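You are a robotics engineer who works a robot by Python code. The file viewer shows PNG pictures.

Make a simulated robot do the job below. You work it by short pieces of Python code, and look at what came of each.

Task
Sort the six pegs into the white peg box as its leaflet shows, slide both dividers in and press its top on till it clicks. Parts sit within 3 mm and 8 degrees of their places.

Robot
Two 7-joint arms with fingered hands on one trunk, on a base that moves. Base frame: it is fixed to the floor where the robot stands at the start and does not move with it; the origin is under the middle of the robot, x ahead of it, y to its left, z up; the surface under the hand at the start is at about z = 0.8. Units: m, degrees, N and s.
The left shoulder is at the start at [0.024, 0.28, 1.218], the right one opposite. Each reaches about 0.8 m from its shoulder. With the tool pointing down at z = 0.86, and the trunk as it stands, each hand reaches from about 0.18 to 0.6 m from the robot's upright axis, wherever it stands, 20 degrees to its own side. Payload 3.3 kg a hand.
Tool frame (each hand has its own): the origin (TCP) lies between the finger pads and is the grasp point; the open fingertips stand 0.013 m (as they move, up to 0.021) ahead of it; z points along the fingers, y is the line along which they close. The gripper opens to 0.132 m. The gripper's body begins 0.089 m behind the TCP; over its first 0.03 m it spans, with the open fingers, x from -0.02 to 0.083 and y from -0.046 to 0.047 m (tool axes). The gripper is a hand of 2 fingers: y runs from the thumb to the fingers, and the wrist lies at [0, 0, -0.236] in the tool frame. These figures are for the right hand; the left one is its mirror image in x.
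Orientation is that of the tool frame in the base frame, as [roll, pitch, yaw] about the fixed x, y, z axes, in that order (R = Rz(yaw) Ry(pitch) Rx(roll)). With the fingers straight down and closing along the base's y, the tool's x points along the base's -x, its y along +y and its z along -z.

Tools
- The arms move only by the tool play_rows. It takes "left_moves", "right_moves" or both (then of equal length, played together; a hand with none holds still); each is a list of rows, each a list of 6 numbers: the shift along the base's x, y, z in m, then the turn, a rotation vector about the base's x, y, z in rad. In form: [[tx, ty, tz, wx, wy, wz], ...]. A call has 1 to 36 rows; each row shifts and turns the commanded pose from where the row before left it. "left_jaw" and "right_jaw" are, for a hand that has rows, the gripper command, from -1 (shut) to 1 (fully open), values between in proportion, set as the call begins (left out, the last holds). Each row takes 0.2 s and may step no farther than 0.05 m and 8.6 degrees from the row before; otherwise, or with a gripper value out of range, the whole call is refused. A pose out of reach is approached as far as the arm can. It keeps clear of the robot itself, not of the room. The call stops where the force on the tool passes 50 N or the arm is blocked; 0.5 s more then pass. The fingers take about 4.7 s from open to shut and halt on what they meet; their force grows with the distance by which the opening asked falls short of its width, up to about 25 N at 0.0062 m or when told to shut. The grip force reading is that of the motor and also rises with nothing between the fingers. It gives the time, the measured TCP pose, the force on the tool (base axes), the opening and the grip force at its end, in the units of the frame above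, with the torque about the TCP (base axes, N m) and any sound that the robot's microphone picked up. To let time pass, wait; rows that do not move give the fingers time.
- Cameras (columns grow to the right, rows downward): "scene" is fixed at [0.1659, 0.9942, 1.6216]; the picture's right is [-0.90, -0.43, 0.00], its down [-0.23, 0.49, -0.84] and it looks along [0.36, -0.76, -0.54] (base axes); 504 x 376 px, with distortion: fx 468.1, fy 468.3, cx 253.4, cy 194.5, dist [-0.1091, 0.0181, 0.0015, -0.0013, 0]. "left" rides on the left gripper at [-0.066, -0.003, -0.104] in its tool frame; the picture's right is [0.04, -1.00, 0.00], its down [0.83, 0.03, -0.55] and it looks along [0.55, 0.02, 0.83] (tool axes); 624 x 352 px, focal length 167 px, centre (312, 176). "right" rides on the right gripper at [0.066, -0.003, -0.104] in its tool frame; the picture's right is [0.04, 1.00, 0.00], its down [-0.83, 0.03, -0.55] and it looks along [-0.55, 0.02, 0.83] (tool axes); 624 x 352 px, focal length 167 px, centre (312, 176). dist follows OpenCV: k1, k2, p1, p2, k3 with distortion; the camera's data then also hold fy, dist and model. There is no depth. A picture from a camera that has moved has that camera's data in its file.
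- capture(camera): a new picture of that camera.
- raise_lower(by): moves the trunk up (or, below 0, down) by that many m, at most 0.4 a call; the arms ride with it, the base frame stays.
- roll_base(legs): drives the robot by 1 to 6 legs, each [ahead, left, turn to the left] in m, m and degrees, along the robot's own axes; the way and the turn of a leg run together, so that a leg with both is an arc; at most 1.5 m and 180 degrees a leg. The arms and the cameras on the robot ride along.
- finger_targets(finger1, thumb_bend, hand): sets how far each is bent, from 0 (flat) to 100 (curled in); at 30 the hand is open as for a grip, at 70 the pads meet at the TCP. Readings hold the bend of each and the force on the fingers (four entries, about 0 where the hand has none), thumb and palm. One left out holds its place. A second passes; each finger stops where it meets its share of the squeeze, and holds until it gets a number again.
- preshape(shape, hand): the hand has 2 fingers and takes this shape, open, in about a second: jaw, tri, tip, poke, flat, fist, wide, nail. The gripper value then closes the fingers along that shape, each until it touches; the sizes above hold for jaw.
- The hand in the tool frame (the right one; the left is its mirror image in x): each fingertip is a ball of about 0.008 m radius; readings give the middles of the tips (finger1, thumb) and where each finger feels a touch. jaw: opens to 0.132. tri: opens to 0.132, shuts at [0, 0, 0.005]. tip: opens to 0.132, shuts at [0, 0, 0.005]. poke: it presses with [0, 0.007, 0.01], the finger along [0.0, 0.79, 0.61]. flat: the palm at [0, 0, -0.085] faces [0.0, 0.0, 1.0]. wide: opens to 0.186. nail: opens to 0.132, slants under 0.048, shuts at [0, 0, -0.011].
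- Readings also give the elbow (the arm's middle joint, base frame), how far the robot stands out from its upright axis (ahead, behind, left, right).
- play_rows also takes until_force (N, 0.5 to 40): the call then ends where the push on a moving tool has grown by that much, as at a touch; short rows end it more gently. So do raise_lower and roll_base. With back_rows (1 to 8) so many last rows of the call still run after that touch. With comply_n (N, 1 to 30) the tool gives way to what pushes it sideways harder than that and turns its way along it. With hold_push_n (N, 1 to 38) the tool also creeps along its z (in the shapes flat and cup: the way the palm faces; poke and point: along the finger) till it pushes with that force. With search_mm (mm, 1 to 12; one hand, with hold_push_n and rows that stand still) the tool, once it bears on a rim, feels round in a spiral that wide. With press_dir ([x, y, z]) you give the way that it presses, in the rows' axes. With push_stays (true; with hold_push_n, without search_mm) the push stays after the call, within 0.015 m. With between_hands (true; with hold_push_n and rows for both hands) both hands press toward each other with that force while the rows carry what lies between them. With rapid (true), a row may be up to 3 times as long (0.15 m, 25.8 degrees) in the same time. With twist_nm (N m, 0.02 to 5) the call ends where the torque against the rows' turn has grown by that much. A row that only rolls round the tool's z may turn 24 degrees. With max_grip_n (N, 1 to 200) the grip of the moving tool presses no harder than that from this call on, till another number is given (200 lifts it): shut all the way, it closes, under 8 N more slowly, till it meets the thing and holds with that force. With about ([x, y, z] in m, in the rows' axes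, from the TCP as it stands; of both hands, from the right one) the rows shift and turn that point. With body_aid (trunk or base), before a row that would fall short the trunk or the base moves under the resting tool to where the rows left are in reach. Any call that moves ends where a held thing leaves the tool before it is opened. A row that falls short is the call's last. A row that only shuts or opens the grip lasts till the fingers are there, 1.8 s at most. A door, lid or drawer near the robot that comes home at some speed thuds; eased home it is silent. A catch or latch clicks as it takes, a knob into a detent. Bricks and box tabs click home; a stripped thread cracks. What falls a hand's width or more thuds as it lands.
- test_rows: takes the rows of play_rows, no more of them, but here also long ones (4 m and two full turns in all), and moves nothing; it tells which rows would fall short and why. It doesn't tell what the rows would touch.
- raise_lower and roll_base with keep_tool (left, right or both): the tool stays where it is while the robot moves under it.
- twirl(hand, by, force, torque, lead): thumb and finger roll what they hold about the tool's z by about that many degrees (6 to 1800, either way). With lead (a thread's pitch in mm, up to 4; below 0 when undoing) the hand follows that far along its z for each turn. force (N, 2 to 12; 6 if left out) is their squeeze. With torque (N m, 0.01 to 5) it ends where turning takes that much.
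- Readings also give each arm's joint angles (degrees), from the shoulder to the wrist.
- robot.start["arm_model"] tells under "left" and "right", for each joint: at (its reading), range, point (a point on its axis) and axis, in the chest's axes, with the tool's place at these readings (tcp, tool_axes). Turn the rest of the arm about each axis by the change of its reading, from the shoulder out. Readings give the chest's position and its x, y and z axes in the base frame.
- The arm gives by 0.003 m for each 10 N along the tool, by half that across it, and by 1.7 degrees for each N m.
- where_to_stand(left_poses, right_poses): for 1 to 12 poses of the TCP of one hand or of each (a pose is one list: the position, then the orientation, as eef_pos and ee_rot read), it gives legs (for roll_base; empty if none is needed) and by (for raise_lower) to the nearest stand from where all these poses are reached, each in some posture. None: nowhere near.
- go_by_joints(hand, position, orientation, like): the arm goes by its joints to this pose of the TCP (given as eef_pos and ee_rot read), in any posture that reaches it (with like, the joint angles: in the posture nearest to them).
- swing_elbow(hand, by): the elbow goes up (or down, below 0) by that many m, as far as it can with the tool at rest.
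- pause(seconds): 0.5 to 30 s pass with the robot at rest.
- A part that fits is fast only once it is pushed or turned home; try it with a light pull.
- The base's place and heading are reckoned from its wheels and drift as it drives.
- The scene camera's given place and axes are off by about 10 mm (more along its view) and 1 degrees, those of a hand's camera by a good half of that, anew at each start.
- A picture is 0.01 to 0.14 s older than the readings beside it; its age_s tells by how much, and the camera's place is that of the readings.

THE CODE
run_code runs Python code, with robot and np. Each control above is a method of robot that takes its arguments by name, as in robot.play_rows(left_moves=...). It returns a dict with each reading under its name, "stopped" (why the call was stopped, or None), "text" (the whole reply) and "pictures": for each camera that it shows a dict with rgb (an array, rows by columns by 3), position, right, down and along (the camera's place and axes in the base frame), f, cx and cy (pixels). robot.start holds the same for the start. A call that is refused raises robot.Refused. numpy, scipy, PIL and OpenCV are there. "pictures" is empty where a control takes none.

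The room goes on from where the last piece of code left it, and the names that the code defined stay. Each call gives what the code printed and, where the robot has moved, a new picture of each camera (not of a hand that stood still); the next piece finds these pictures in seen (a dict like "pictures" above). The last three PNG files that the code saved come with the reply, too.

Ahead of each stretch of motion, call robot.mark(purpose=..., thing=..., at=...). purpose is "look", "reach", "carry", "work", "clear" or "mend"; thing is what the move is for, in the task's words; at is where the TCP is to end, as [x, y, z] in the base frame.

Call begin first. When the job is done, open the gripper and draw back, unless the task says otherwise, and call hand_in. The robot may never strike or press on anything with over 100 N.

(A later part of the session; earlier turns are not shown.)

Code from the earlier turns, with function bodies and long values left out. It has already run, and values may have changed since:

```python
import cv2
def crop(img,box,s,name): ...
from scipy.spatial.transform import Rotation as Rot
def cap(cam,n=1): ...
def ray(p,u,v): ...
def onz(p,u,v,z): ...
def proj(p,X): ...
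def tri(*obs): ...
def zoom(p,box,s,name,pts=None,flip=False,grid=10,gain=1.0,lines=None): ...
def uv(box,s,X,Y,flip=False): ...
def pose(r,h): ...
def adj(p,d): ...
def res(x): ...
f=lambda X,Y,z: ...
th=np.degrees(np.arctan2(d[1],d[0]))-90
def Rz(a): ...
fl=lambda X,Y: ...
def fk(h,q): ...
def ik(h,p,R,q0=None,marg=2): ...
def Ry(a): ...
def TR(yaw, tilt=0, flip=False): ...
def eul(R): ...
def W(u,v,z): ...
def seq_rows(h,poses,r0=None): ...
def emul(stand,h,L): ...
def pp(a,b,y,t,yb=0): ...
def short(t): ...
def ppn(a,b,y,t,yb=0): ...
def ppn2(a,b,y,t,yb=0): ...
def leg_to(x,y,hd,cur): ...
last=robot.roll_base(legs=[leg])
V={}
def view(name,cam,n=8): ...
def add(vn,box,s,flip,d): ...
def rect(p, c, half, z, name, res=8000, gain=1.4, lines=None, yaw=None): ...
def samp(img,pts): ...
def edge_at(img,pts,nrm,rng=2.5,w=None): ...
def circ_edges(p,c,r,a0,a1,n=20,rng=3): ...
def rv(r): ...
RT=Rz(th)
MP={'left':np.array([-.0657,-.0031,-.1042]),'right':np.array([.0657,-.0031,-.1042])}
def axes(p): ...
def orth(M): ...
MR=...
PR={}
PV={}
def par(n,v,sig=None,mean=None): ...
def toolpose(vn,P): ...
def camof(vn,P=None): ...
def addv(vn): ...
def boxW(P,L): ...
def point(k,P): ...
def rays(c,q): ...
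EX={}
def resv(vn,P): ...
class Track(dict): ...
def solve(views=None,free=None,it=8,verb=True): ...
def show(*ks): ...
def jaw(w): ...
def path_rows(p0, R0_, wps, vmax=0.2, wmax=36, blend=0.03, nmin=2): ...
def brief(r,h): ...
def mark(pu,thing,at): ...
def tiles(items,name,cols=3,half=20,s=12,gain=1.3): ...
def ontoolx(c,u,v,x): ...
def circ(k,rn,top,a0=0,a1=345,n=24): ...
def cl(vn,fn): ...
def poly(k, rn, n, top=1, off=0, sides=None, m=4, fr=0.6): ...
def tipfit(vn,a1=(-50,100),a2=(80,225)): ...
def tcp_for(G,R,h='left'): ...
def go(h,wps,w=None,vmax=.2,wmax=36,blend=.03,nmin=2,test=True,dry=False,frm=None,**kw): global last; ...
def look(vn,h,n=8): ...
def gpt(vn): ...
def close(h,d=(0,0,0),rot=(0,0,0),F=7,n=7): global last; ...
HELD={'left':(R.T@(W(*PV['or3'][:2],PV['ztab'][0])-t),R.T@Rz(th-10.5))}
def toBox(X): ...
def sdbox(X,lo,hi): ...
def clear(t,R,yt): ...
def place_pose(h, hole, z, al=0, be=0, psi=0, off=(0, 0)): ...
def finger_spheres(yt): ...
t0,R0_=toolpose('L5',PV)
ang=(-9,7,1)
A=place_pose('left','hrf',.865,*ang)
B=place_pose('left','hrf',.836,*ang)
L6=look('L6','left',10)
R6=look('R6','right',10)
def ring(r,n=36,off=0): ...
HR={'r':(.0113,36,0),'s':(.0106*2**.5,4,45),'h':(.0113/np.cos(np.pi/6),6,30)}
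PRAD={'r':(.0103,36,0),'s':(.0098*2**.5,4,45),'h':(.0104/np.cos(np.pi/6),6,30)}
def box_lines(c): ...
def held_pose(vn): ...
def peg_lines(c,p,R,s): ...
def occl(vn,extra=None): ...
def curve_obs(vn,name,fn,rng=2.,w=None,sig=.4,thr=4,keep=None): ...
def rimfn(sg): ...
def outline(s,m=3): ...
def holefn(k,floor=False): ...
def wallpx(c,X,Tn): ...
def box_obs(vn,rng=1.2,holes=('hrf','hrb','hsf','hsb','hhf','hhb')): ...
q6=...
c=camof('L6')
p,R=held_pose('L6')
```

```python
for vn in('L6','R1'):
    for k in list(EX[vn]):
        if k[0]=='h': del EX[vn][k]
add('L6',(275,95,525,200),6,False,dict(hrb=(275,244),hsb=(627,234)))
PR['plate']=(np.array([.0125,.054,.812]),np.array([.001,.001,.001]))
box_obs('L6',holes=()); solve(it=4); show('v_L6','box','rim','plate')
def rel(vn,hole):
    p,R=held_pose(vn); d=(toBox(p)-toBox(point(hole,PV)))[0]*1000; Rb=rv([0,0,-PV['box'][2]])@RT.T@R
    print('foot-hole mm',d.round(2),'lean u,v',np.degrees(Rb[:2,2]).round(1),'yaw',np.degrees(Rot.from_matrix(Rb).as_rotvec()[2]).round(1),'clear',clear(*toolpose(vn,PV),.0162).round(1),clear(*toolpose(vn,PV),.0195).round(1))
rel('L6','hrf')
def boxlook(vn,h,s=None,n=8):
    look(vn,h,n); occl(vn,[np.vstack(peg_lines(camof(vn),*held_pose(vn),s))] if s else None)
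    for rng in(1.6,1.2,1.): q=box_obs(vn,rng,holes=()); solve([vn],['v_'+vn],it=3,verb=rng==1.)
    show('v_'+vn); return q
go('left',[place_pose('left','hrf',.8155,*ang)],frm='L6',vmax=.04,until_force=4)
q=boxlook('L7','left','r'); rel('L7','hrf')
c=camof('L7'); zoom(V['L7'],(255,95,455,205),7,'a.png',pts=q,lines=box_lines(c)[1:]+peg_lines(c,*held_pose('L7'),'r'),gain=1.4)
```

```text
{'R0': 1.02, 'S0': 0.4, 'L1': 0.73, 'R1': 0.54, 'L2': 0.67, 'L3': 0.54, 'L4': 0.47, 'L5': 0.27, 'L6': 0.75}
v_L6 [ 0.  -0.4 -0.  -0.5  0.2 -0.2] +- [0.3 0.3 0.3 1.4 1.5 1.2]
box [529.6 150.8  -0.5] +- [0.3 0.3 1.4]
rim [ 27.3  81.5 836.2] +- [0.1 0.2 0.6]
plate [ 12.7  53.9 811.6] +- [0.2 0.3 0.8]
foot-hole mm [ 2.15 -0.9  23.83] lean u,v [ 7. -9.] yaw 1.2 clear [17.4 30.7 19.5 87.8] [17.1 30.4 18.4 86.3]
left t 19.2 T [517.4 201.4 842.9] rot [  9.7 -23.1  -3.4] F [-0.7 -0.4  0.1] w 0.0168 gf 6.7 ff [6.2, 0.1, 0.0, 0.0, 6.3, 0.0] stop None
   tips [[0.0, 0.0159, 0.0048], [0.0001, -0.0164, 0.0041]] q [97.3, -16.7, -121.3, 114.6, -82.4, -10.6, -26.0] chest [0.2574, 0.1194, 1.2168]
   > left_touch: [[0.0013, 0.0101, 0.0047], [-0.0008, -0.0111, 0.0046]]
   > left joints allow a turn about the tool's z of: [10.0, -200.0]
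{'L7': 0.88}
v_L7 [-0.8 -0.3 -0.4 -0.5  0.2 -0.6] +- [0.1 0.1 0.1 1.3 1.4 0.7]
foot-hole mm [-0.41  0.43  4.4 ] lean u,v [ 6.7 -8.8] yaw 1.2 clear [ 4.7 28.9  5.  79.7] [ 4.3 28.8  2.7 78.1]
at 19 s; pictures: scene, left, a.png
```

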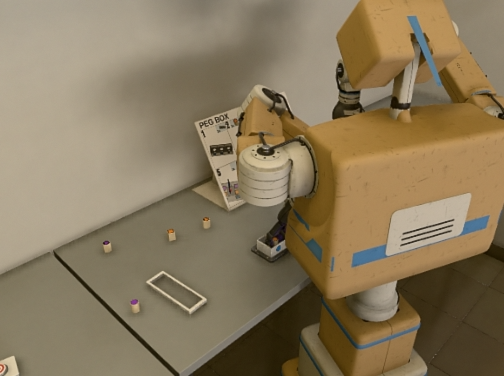

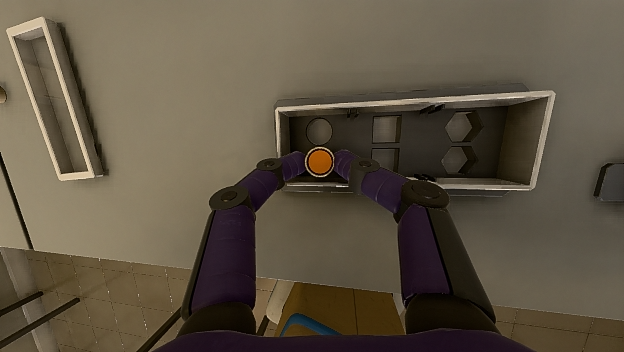

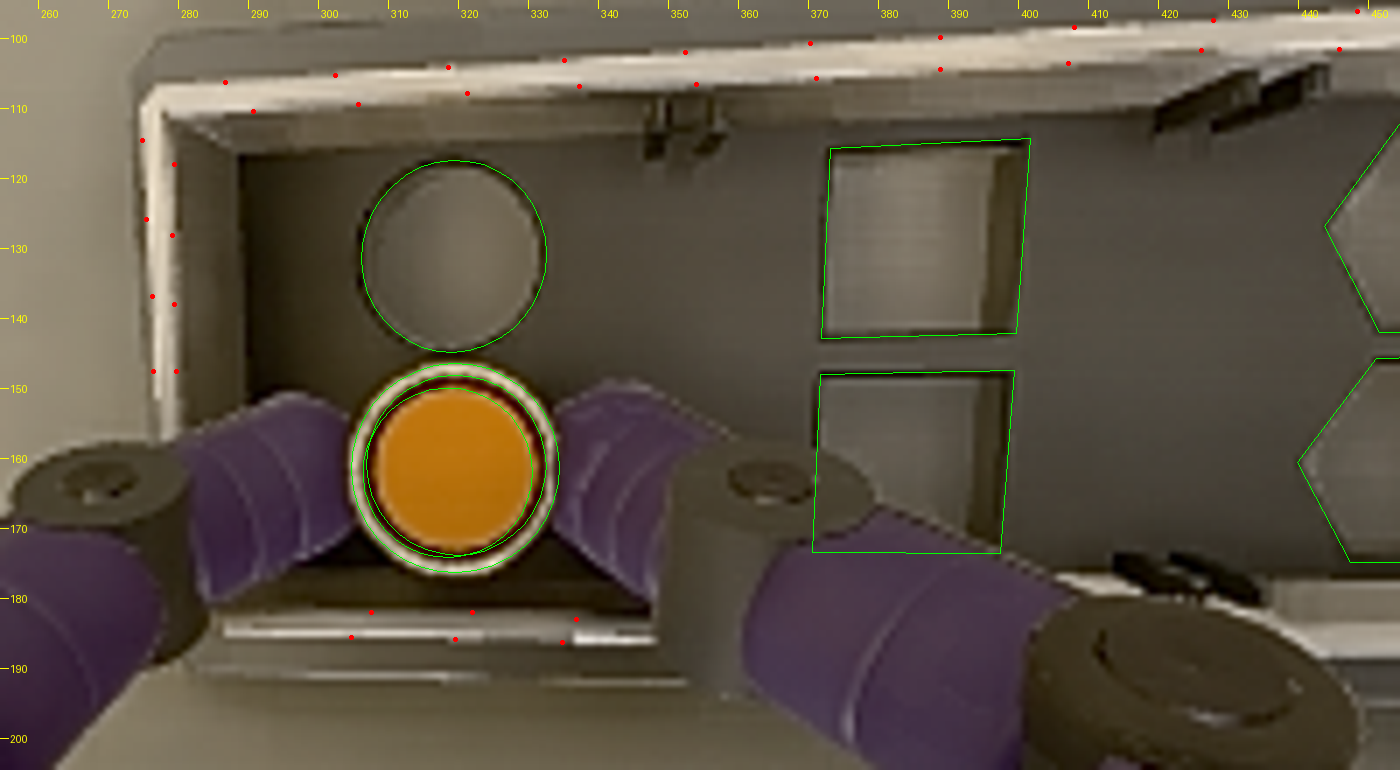

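```python
def step(h,d,n=3,still=2,w=None,rot=(0,0,0),**kw):
    global last
    d=RT@np.array(d)/1000; r=RT@np.radians(rot)
    rows=[[float(a) for a in list(d/n)+list(r/n)]]*n+[[0]*6]*still
    a={h+'_moves':rows}
    if w is not None: a[h+'_jaw']=jaw(w)
    last=robot.play_rows(**a,**kw); brief(last,h)
step('left',(.15,-.15,-6),n=3,still=0,until_force=3)
q=boxlook('L8','left','r'); rel('L8','hrf')
c=camof('L8'); zoom(V['L8'],(255,95,455,205),7,'a.png',pts=q,lines=box_lines(c)[1:]+peg_lines(c,*held_pose('L8'),'r'),gain=1.4)
```

```text
left t 20.1 T [517.8 200.1 837.1] rot [  9.7 -23.   -3.1] F [ 0.3 -0.4 -0.4] w 0.0168 gf 7.4 ff [6.5, 0.0, 0.1, 0.1, 6.2, 0.0] stop None
   tips [[0.0, 0.0159, 0.0048], [0.0001, -0.0164, 0.0041]] q [96.4, -17.0, -122.1, 113.5, -82.0, -11.3, -26.5] chest [0.2575, 0.1195, 1.2168]
   > left_touch: [[0.0014, 0.0101, 0.0054], [-0.0011, -0.011, 0.0046]]
   > left joints allow a turn about the tool's z of: [10.0, -200.0]
{'L8': 0.61}
v_L8 [-0.1  0.1  0.3 -0.5 -0.1 -1.8] +- [0.1 0.1 0.1 1.3 1.4 0.7]
foot-hole mm [-0.16  0.04 -1.32] lean u,v [ 6.7 -8.8] yaw 1.1 clear [ 0.7 28.6  2.2 77.2] [ 0.6 28.6 -0.1 75.5]
at 20 s; pictures: scene, left, a.png
```

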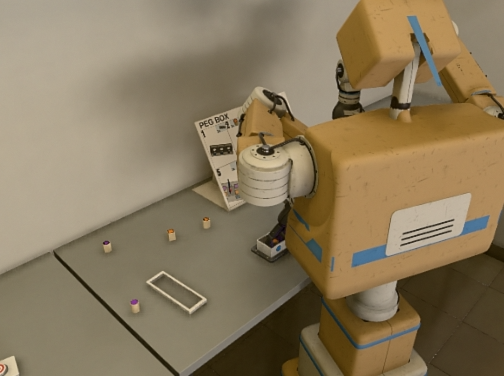

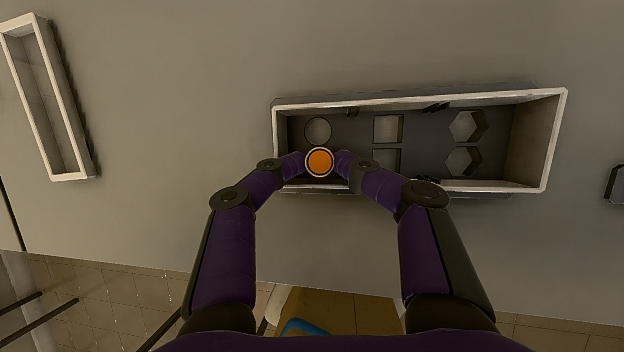

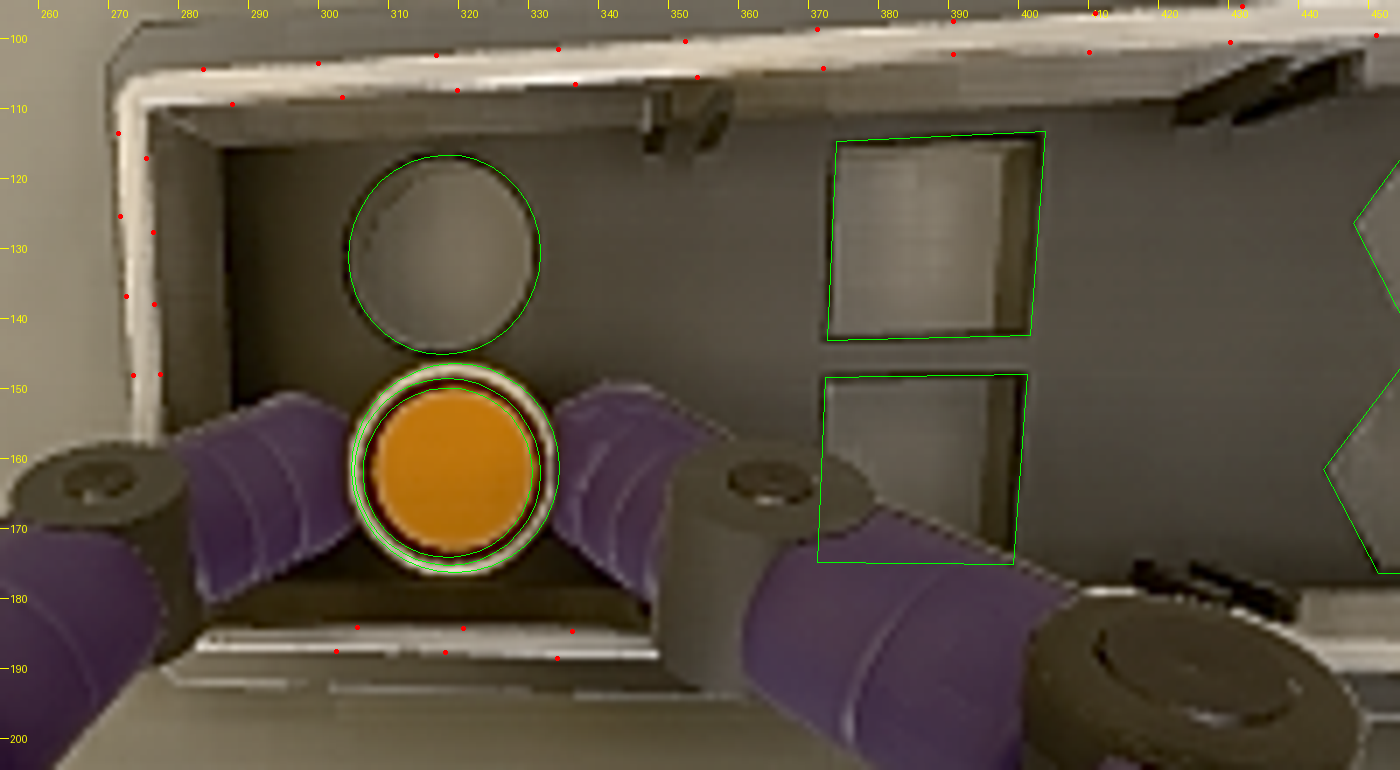

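```python
mark('clear','orange round peg',np.array(last['left_eef_pos'])+[0,0,.04])
step('left',(0,0,0),n=1,still=2,w=.0235)
q=boxlook('L9','left','r')
c=camof('L9'); p=point('hrf',PV); p[2]=.803
zoom(V['L9'],(255,95,455,205),7,'a.png',lines=peg_lines(c,p,np.eye(3),'r')[1:],gain=1.6)
```

```text
left t 21.3 T [517.9 199.9 837.3] rot [  9.7 -23.   -3.1] F [ 0.1 -0.3  0.3] w 0.0218 gf 0.1 ff [0.4, 0.0, 0.0, 0.1, 0.1, 0.1] stop None
   tips [[-0.0002, 0.0173, 0.0056], [0.0003, -0.0201, 0.0056]] q [96.5, -17.0, -122.1, 113.5, -82.0, -11.3, -26.5] chest [0.2574, 0.1194, 1.2168]
   > left_mean force: [0.07, 0.18, 0.11]
   > left_touch: [[0.0021, 0.0302, 0.0052], -]
   > right_mean force: [-0.08, 0.08, 0.07]
   > left joints allow a turn about the tool's z of: [10.0, -200.0]
{'L9': 0.62}
v_L9 [-0.3 -0.   0.3 -0.8 -0.1 -1.2] +- [0.1 0.1 0.1 1.3 1.4 0.7]
at 21 s; pictures: scene, left, a.png
```

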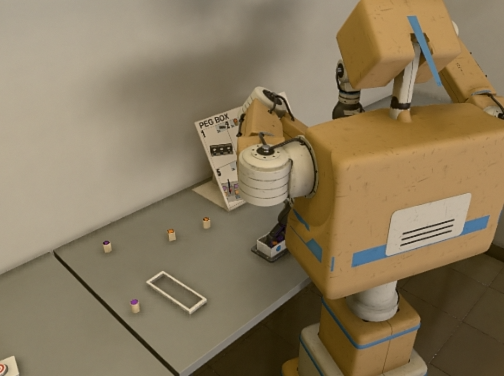

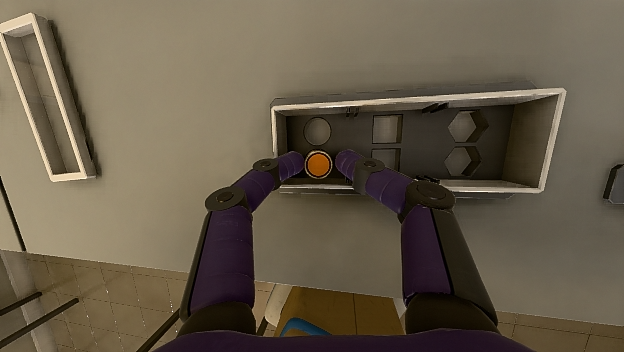

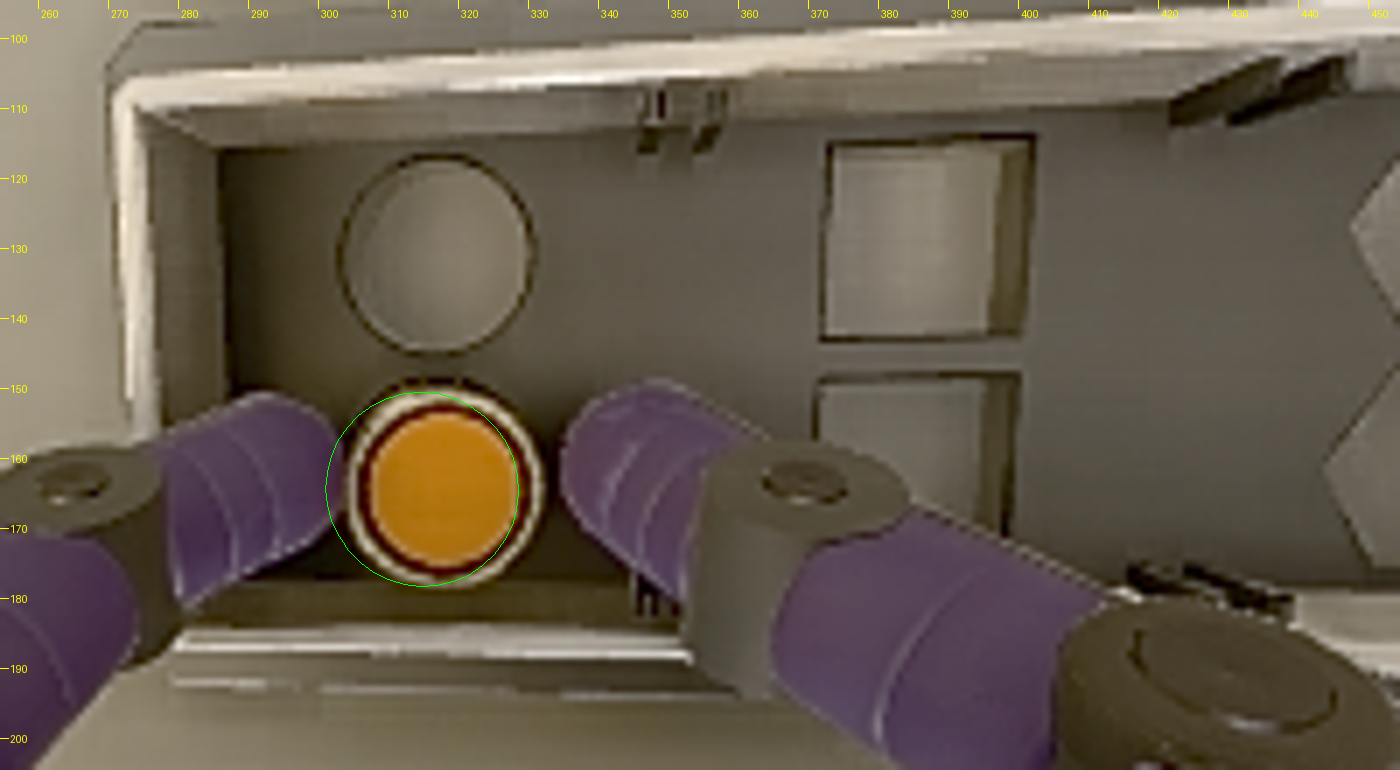

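```python
t,R=toolpose('L9',PV)
print(toBox(t+R@[.0021,.0302,.0052]), clear(t,R,.0173), tipfit('L9',(20,110),(80,225))[0])
def clear(t,R,yt):
    C,r=finger_spheres(yt); X=toBox(C@R.T+t); a,b,z=PV['rim']; w=.0015
    return np.array([(sdbox(X,lo,hi)-r).min() for lo,hi in[((-a-w,-b-w,0),(-a+w,b+w,z)),((a-w,-b-w,0),(a+w,b+w,z)),((-a-w,b-w,0),(a+w,b+w,z)),((-a-w,-b-w,0),(a+w,-b+w,z))]])*1000-[0,0,.8,.8]
def plan_held(h,tilt,zg=.0225,dyaw=0):
    R=TR(0,tilt); t=tcp_for([0,0,zg],R,h); HELD[h]=(-R.T@t,R.T@Rz(dyaw))
def lowest(h,hole,a):
    o=[]
    for yt in(.0162,.0195):
        for z in np.arange(.825,.802,-.00025):
            cc=clear(*place_pose(h,hole,z,*a),yt)
            if cc.min()<.1: break
        o.append((round(float(z),4),cc.round(1)))
    return o
for tilt in(0,10):
    plan_held('left',tilt)
    for a in[(-10,0,0),(-11,0,0),(-12,0,0),(-11,0,8),(-11,0,-8),(-11,-3,0)]: print(tilt,a,lowest('left','hrb',a))
Rpr=TR(th+10,8); G=W(*PV['pr'][:2],.8225)
plan_held('left',8)
go('left',[(t+RT@[.002,-.003,.05],R),(tcp_for(G+[0,0,.06],Rpr),Rpr),(tcp_for(G,Rpr),Rpr),(tcp_for(G+[0,0,.06],Rpr),Rpr),place_pose('left','hrb',.86,-11.5,0,0),place_pose('left','hrb',.81,-11.5,0,0)],dry=True)
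```

```text
[[-0.0128  0.0804  0.8355]] [ 0.7824 28.5593  1.8699 76.3315] [[  3.0401  20.3696   9.5981]
 [ -0.2276 -19.3714   8.2754]]
0 (-10, 0, 0) [(0.8053, array([27.9,  3.4,  0. , 74.1])), (0.81, array([28.1,  4.6,  0. , 74.2]))]
0 (-11, 0, 0) [(0.8038, array([27.9,  3.4, -0. , 72.3])), (0.8088, array([28. ,  3.6,  0.1, 72.4]))]
0 (-12, 0, 0) [(0.8023, array([27.9,  3.4, -0. , 70.6])), (0.8073, array([27.9,  3.4,  0. , 70.6]))]
0 (-11, 0, 8) [(0.8068, array([25. ,  0. ,  1.7, 73.7])), (0.8083, array([25.4,  1. ,  0.1, 72.6]))]
0 (-11, 0, -8) [(0.8035, array([23.4,  2.2,  0. , 72.7])), (0.8085, array([23.4,  2.4,  0.1, 72.8]))]
0 (-11, -3, 0) [(0.804, array([26. ,  5.1,  0.1, 72.4])), (0.8088, array([26.2,  5.4,  0. , 72.4]))]
10 (-10, 0, 0) [(0.8055, array([24.8,  5.4,  0. , 74.1])), (0.8103, array([25.6,  5.4,  0.1, 74.2]))]
10 (-11, 0, 0) [(0.8043, array([24.5,  5.4,  0.1, 72.4])), (0.809, array([25.2,  5.4,  0.1, 72.4]))]
10 (-12, 0, 0) [(0.8028, array([24.1,  5.4,  0.1, 70.7])), (0.8075, array([24.8,  5.4,  0. , 70.6]))]
10 (-11, 0, 8) [(0.8033, array([21.7,  1.8,  0. , 71.4])), (0.808, array([23. ,  2.8, -0. , 71.3]))]
10 (-11, 0, -8) [(0.8043, array([20. ,  3.1,  0. , 74. ])), (0.8088, array([20.4,  2.7,  0. , 73.9]))]
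10 (-11, -3, 0) [(0.8043, array([22.3,  6.5, -0. , 72.3])), (0.809, array([23.2,  6.5,  0. , 72.2]))]
29 left hand would fall short: row 6, 7, 8, 9, 10, 11, 12, 13, 21, 22, 23, 24, 25, 26, 27, 28, 29 (row 6: joint 3, 4 at its end (1 is at the shoulder); short by 0.015 m and 1.0 degrees; another posture of the arm reaches the last pose; with body_aid the robot looks for a place from which the rows are in reach)
at 21 s; pictures: scene
```

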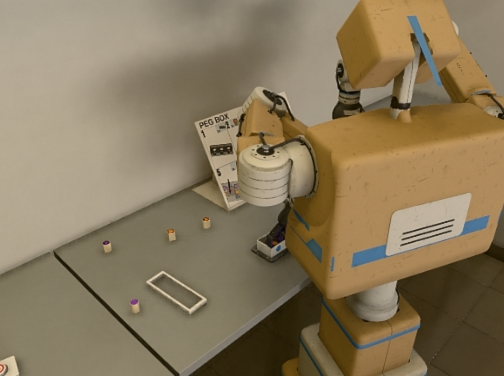

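```python
Rpr=TR(th+10,3); plan_held('left',3)
for um in(.58,.61,.64):
    go('left',[(t+RT@[.004,-.003,.045],R),(W(um,.33,.89),TR(th+3,3)),(tcp_for(G+[0,0,.06],Rpr),Rpr),(tcp_for(G,Rpr),Rpr),(tcp_for(G+[0,0,.06],Rpr),Rpr),(W(um,.36,.89),TR(th+3,3)),place_pose('left','hrb',.86,-11.5,0,0),place_pose('left','hrb',.81,-11.5,0,0)],dry=True)
```

```text
29 every row is in reach
30 every row is in reach
30 every row is in reach
at 21 s; pictures: scene
```

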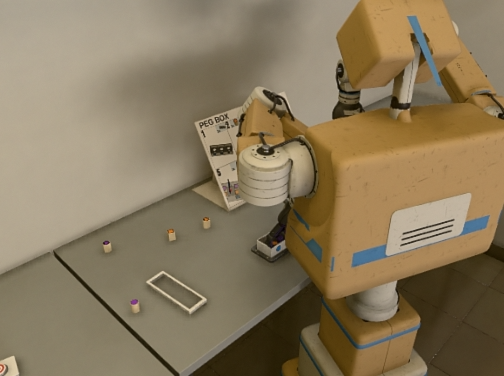

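```python
go('left',[(t+RT@[.003,-.003,.025],R)],frm='L9',vmax=.08,test=False)
mark('reach','purple round peg',tcp_for(G,Rpr))
go('left',[(W(.6,.33,.89),TR(th+3,3)),(tcp_for(G+RT@[0,-.01,.055],Rpr),Rpr),(tcp_for(G+[0,0,.02],Rpr),Rpr)],w=.034)
L10=look('L10','left'); R10=look('R10','right')
c=camof('L10'); zoom(L10,(255,60,560,220),5,'a.png',lines=[cl('L10',circ('pr','rr',1)),cl('L10',circ('pr','rr',0))],pts=proj(c,[point(k,PV) for k in('l1','l2','l3','l4')]),gain=1.3)
def seat(hole,z=.803):
    p=point(hole,PV); p[2]=z; return p,RT@rv([0,0,PV['box'][2]]),hole[1]
c=camof('R10'); zoom(R10,(380,15,530,120),9,'b.png',lines=box_lines(c)[:1]+peg_lines(c,*seat('hrf'))[1:],gain=1.4,flip=True)
```

```text
left t 22.4 T [521.  199.  860.4] rot [  9.6 -23.   -3.1] F [ 0.5 -0.2  0.3] w 0.0237 gf 0.2 ff [0.0, 0.0, 0.1, 0.0, 0.0, 0.1] stop None
   tips [[0.0, 0.02, 0.0054], [0.0004, -0.0205, 0.0044]] q [101.8, -16.3, -119.8, 116.6, -81.0, -7.4, -26.0] chest [0.2575, 0.1195, 1.2167]
   > left joints allow a turn about the tool's z of: [20.0, -200.0]
left t 26.7 T [602.7 609.5 847.5] rot [-0.1 -3.1  9.7] F [ 0.2  0.5 -0.1] w 0.0346 gf 0.1 ff [0.1, 0.0, 0.1, 0.1, 0.0, 0.1] stop None
   tips [[-0.0005, 0.0247, 0.0051], [-0.0006, -0.0261, 0.0044]] q [88.0, 99.5, -104.1, 116.8, -72.1, -9.6, -130.6] chest [0.2583, 0.1229, 1.219]
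   > left joints allow a turn about the tool's z of: [40.0, -300.0]
at 27 s; pictures: scene, left, a.png, b.png
```

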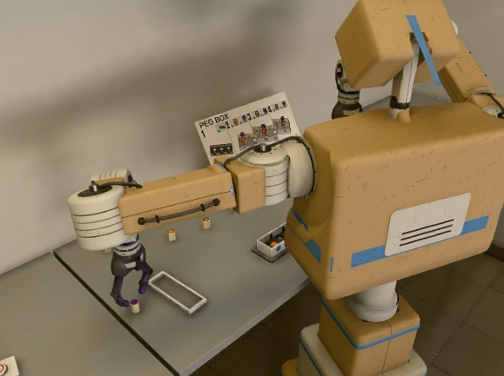

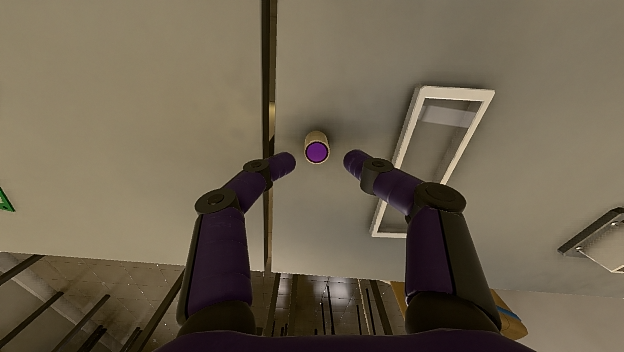

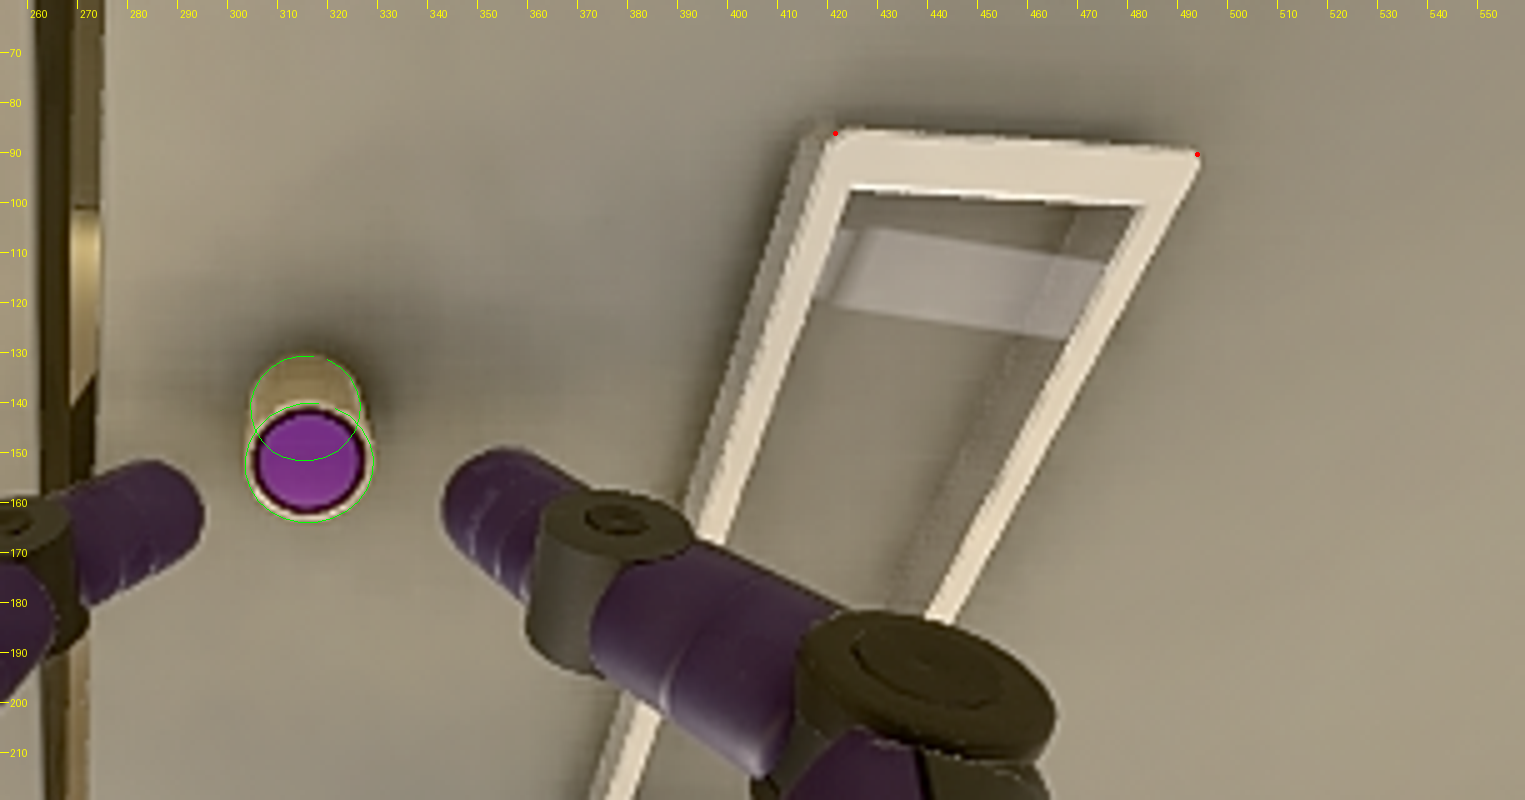

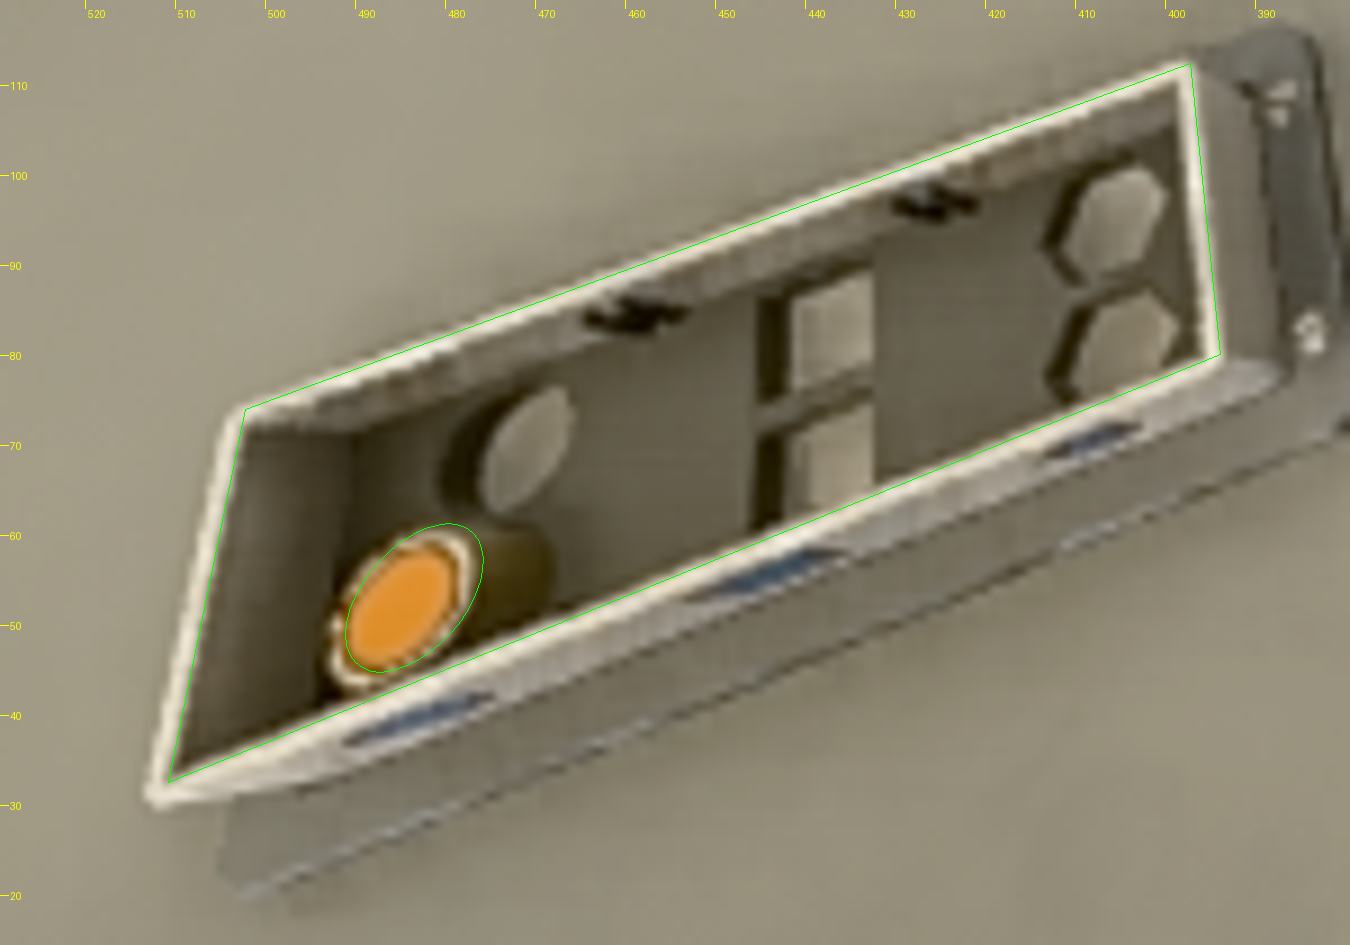

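```python
def addv(vn): par('v_'+vn,np.zeros(6),[.0006]*3+[.0018]*3)
WCOL={'o':[-1,-.5,0],'p':[-1,0,-1]}
def peg_obs(vn,k,key=None,rng=1.5,outer=True):
    key=key or k; s=k[1]; w=WCOL[k[0]]
    if s=='r': fm,fo=circ(key,'rmark',1),circ(key,'rr',1)
    elif s=='s': fm,fo=poly(key,'asm',4,m=6,fr=.75),poly(key,'as',4,m=6,fr=.8)
    else: fm,fo=poly(key,'atri',3,off=60,m=6,fr=.65),poly(key,'ah',6)
    q=[curve_obs(vn,k+'_m',fm,rng,w,keep=True)]
    if outer: q.append(curve_obs(vn,k+'_o',fo,1.,[-1,-1,-1],keep=True,sig=.6))
    return np.vstack(q)
for it in range(3):
    q=peg_obs('L10','pr',outer=it>0); qb=curve_obs('L10','pr_bot',circ('pr','rr',0,-70,90,12),w=[-1,-.6,0],rng=1.2)
    solve(['L10'],['v_L10','pr'],it=3)
show('pr','v_L10')
G=W(*PV['pr'][:2],PV['ztab'][0]+.0225); print(RT.T@(G-gpt('L10'))*1000)
go('left',[(tcp_for(G,Rpr),Rpr)],frm='L10',vmax=.06)
def pegcheck(vn,k,key=None):
    key=key or k
    for it in range(3):
        q=peg_obs(vn,k,key,rng=2 if it==0 else 1.3,outer=it>0); solve([vn],[key],it=3,verb=it==2)
    G=W(*PV[key][:2],PV['ztab'][0]+.0225); d=G-gpt(vn); R=toolpose(vn,PV)[1]
    print('peg-grip mm',(RT.T@d*1000).round(2),'tool',(R.T@d*1000).round(2),'peg yaw',np.degrees(PV[key][2]).round(1)); return d,q
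look('L11','left'); par('pr2',PV['pr']); d,q=pegcheck('L11','pr','pr2'); show('pr','pr2')
zoom(V['L11'],(255,105,385,200),8,'a.png',pts=q,gain=1.3)
```

```text
{'L10': 0.34}
{'L10': 0.45}
{'L10': 0.46}
pr [604.1 611.6   0. ] +- [   0.4    0.4 1000. ]
v_L10 [ 0.  -0.  -0.   0.  -0.4 -0. ] +- [0.4 0.4 0.3 1.5 1.5 1.5]
[  0.287    1.8242 -21.4493]
left t 27.9 T [603.2 611.6 827.1] rot [-0.1 -3.  10. ] F [ 0.3 -0.2 -0.3] w 0.0346 gf 0.0 ff [0.0, 0.0, 0.0, 0.0, 0.1, 0.0] stop None
   tips [[-0.0005, 0.0247, 0.0051], [-0.0006, -0.0261, 0.0044]] q [85.3, 98.0, -107.5, 114.2, -66.1, -10.9, -132.0] chest [0.2583, 0.123, 1.219]
   > left joints allow a turn about the tool's z of: [40.0, -300.0]
{'L11': 0.5}
peg-grip mm [ 0.83 -0.54  1.51] tool [-0.8  -0.68 -1.47] peg yaw 0.0
pr [604.1 611.6   0. ] +- [   0.4    0.4 1000. ]
pr2 [604.4 611.7   0. ] +- [   0.1    0.1 1000. ]
at 28 s; pictures: scene, left, a.png
```

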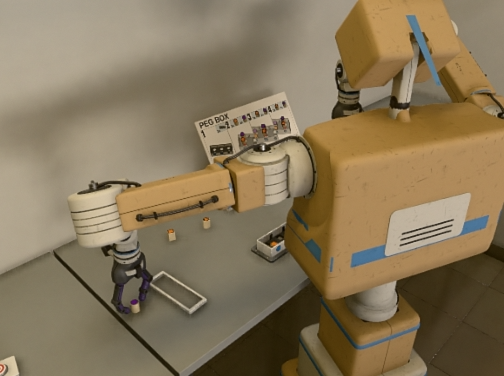

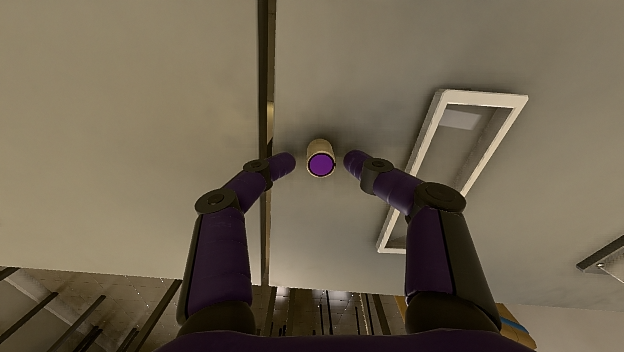

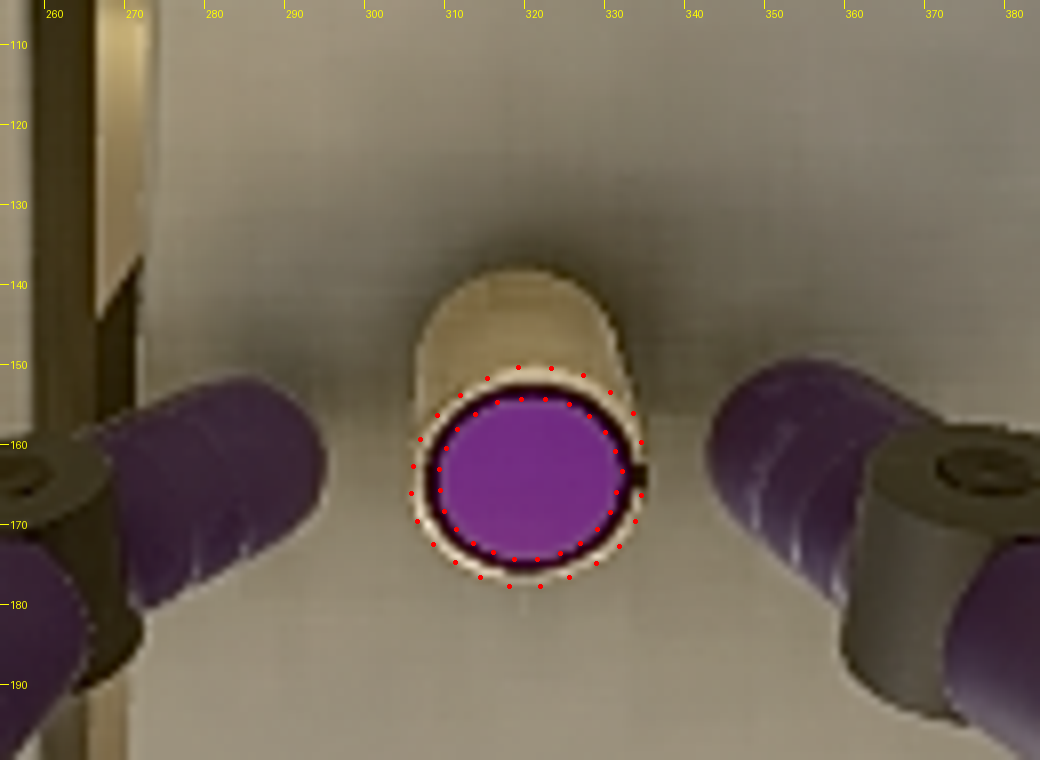

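```python
def toolpose(vn,P):
    p=V[vn]; h=p['cam']
    if 'Rc' not in p:
        Rc=orth(axes(p))@MR[h].T; p['tc']=.6*(p['position']-Rc@MP[h])+.4*p['tcp']; p['Rc']=Rc
    e=P.get('v_'+vn,np.zeros(6)); R=rv(e[3:])@p['Rc']; t=p['tc']+e[:3]
    s=P['st%d'%p['stand']]; Q=rv(s[3:]); c=np.array([.25,.128,0])
    return Q@(t-c)+c+s[:3],Q@R
close('left',RT@[.0006,-.0005,.0009],n=6)
look('L12','left'); par('pr3',PV['pr2']); d,q=pegcheck('L12','pr','pr3')
def set_held(vn,key,yaw=None):
    t,R=toolpose(vn,PV); yaw=np.degrees(PV[key][2]) if yaw is None else yaw
    HELD[V[vn]['cam']]=(R.T@(W(*PV[key][:2],PV['ztab'][0])-t),R.T@Rz(th+yaw))
set_held('L12','pr3',10)
c=camof('L12'); zoom(V['L12'],(275,125,365,190),12,'a.png',lines=peg_lines(c,*held_pose('L12'),'r'),gain=1.3)
```

```text
left t 29.3 T [602.6 612.3 828.5] rot [-0.1 -3.  10. ] F [-0.6  0.4  0.1] w 0.0177 gf 6.9 ff [5.6, 0.0, 0.0, 0.0, 5.5, 0.1] stop None
   tips [[0.0006, 0.0152, 0.0047], [-0.0003, -0.0174, 0.003]] q [85.4, 98.1, -107.2, 114.4, -66.4, -10.8, -131.8] chest [0.2583, 0.123, 1.219]
   > left_mean force: [-0.07, -0.29, 0.02]
   > left_touch: [[-0.0008, 0.0101, 0.0047], [0.0, -0.0111, 0.0038]]
   > right_mean force: [0.06, -0.04, -0.08]
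   > left joints allow a turn about the tool's z of: [40.0, -300.0]
{'L12': 0.31}
peg-grip mm [-0.14 -0.16 -0.81] tool [ 0.2  -0.13  0.8 ] peg yaw 0.0
at 29 s; pictures: scene, left, a.png
```

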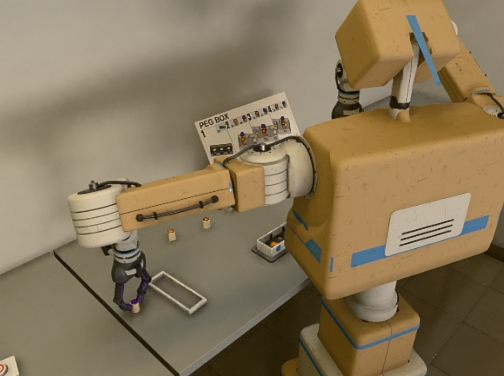

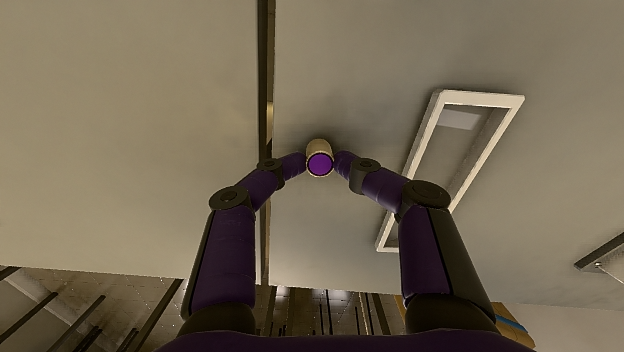

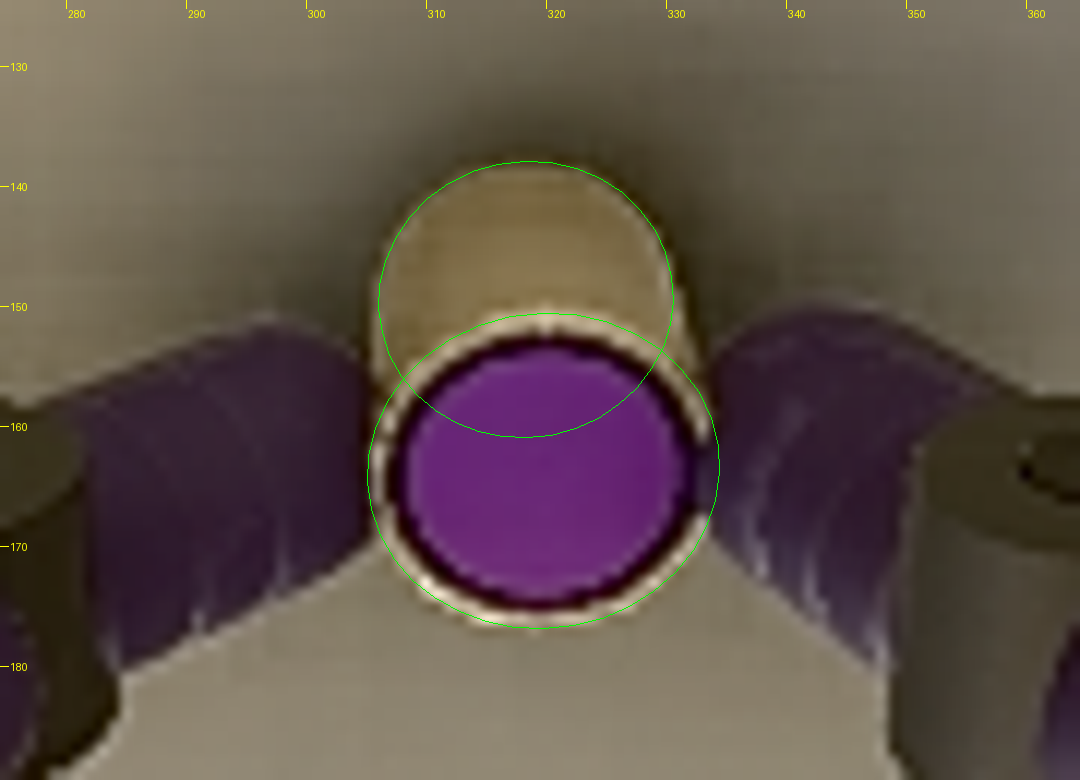

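```python
ang=(-11,0,0); t0,R0_=toolpose('L12',PV)
mark('carry','purple round peg',place_pose('left','hrb',.81,*ang)[0])
go('left',[(t0+RT@[0,-.005,.05],R0_),(W(.6,.36,.89),TR(th+3,3)),place_pose('left','hrb',.862,*ang),place_pose('left','hrb',.834,*ang)],frm='L12',vmax=.16,blend=.025)
def boxview(vn,h,s,hole,box=(255,85,455,205)):
    q=boxlook(vn,h,s); rel(vn,hole)
    c=camof(vn); zoom(V[vn],box,7,'a.png',pts=q,lines=box_lines(c)[1:]+peg_lines(c,*held_pose(vn),s),gain=1.5,flip=h=='right')
boxview('L13','left','r','hrb')
```

```text
left t 33.4 T [539.6 197.6 861.2] rot [10.9 -2.8 -0.3] F [-1.  -0.   0.6] w 0.0181 gf 7.1 ff [6.0, 0.0, 0.0, 0.0, 6.1, 0.0] stop None
   tips [[0.0006, 0.0152, 0.0047], [-0.0003, -0.0174, 0.003]] q [103.0, -0.2, -119.2, 104.3, -69.4, 8.4, -54.6] chest [0.2573, 0.1192, 1.217]
   > left_touch: [[0.0001, 0.0097, 0.0053], [0.0006, -0.0109, 0.0037]]
   > left joints allow a turn about the tool's z of: [120.0, -230.0]
{'L13': 0.62}
v_L13 [-0.5 -0.3 -0.4 -1.  -0.9 -0.7] +- [0.1 0.2 0.2 1.5 1.7 1.1]
foot-hole mm [-1.59 -2.09 22.62] lean u,v [  0.1 -10.8] yaw 0.1 clear [32.8 15.2 20.1 85.4] [32.6 14.7 18.9 84. ]
at 33 s; pictures: scene, left, a.png
```

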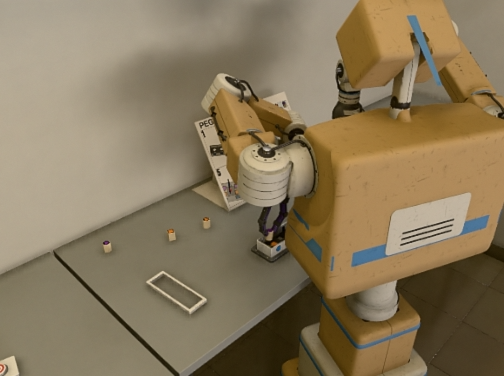

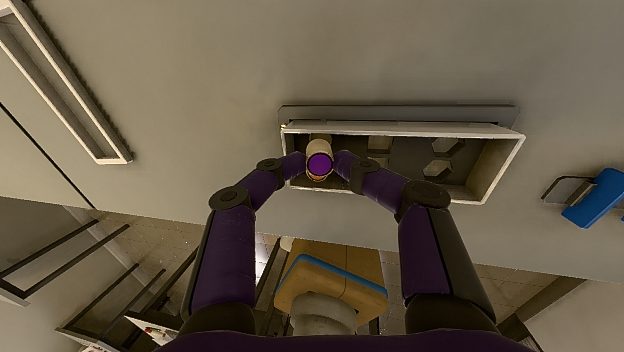

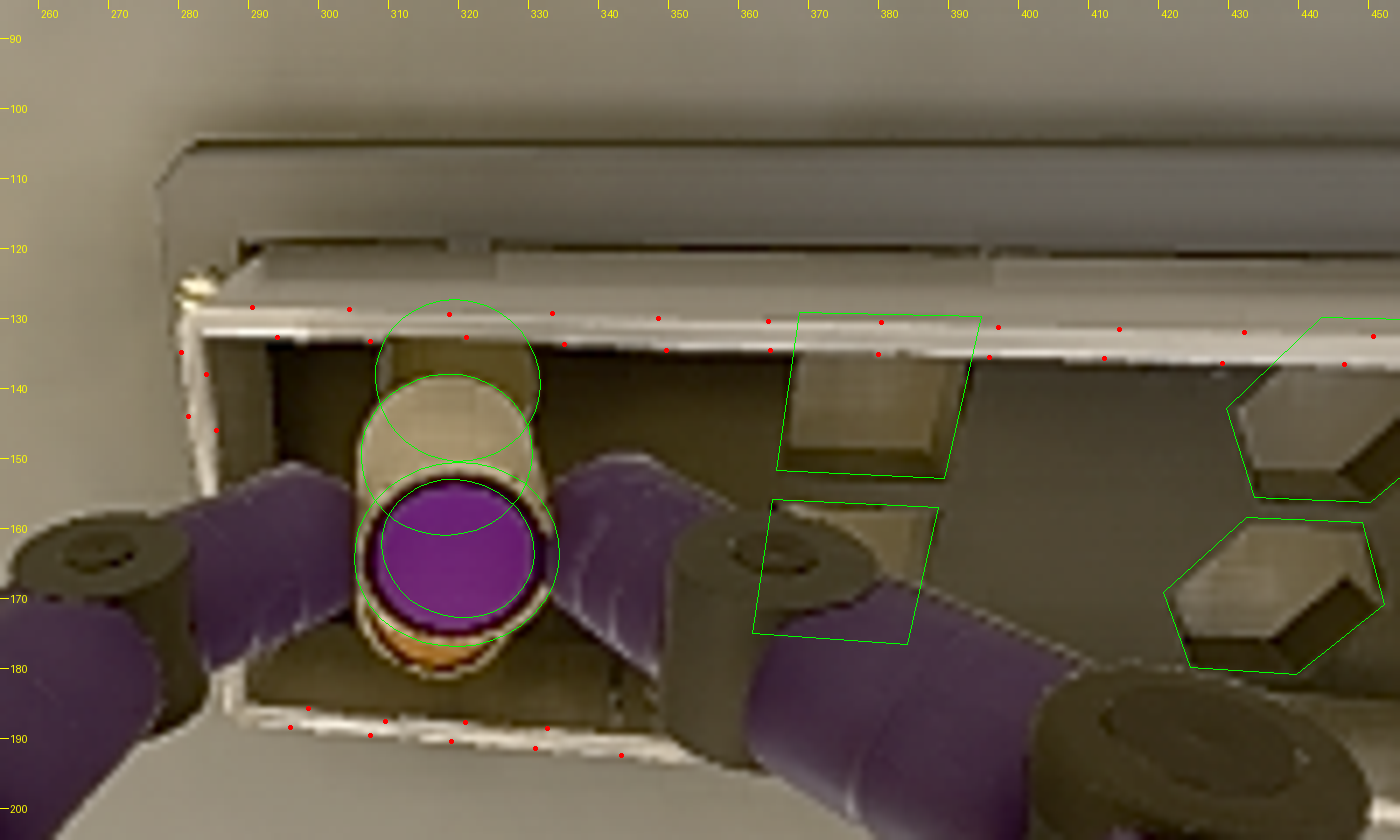

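```python
go('left',[place_pose('left','hrb',.816,*ang,off=(0,.0002))],frm='L13',vmax=.04,until_force=4)
boxview('L14','left','r','hrb')
```

```text
left t 35.3 T [543.  200.9 842.6] rot [11.  -3.1 -0.3] F [0.3 1.3 0.5] w 0.0181 gf 6.9 ff [6.1, 0.1, 0.1, 0.1, 6.1, 0.1] stop None
   tips [[0.0006, 0.0152, 0.0047], [-0.0003, -0.0174, 0.003]] q [100.5, -0.6, -121.2, 102.7, -68.5, 6.1, -55.4] chest [0.2573, 0.1192, 1.217]
   > left_touch: [[-0.0003, 0.0101, 0.005], [0.0007, -0.0105, 0.0043]]
   > left joints allow a turn about the tool's z of: [120.0, -230.0]
{'L14': 0.69}
v_L14 [-0.6  0.3 -0.1  0.8 -0.1  0.4] +- [0.1 0.2 0.2 1.5 1.6 1. ]
foot-hole mm [0.42 2.36 3.42] lean u,v [ -0.2 -11.2] yaw 0.2 clear [29.1  4.8  4.  78.7] [29.   4.8  1.4 77.1]
at 35 s; pictures: scene, left, a.png
```

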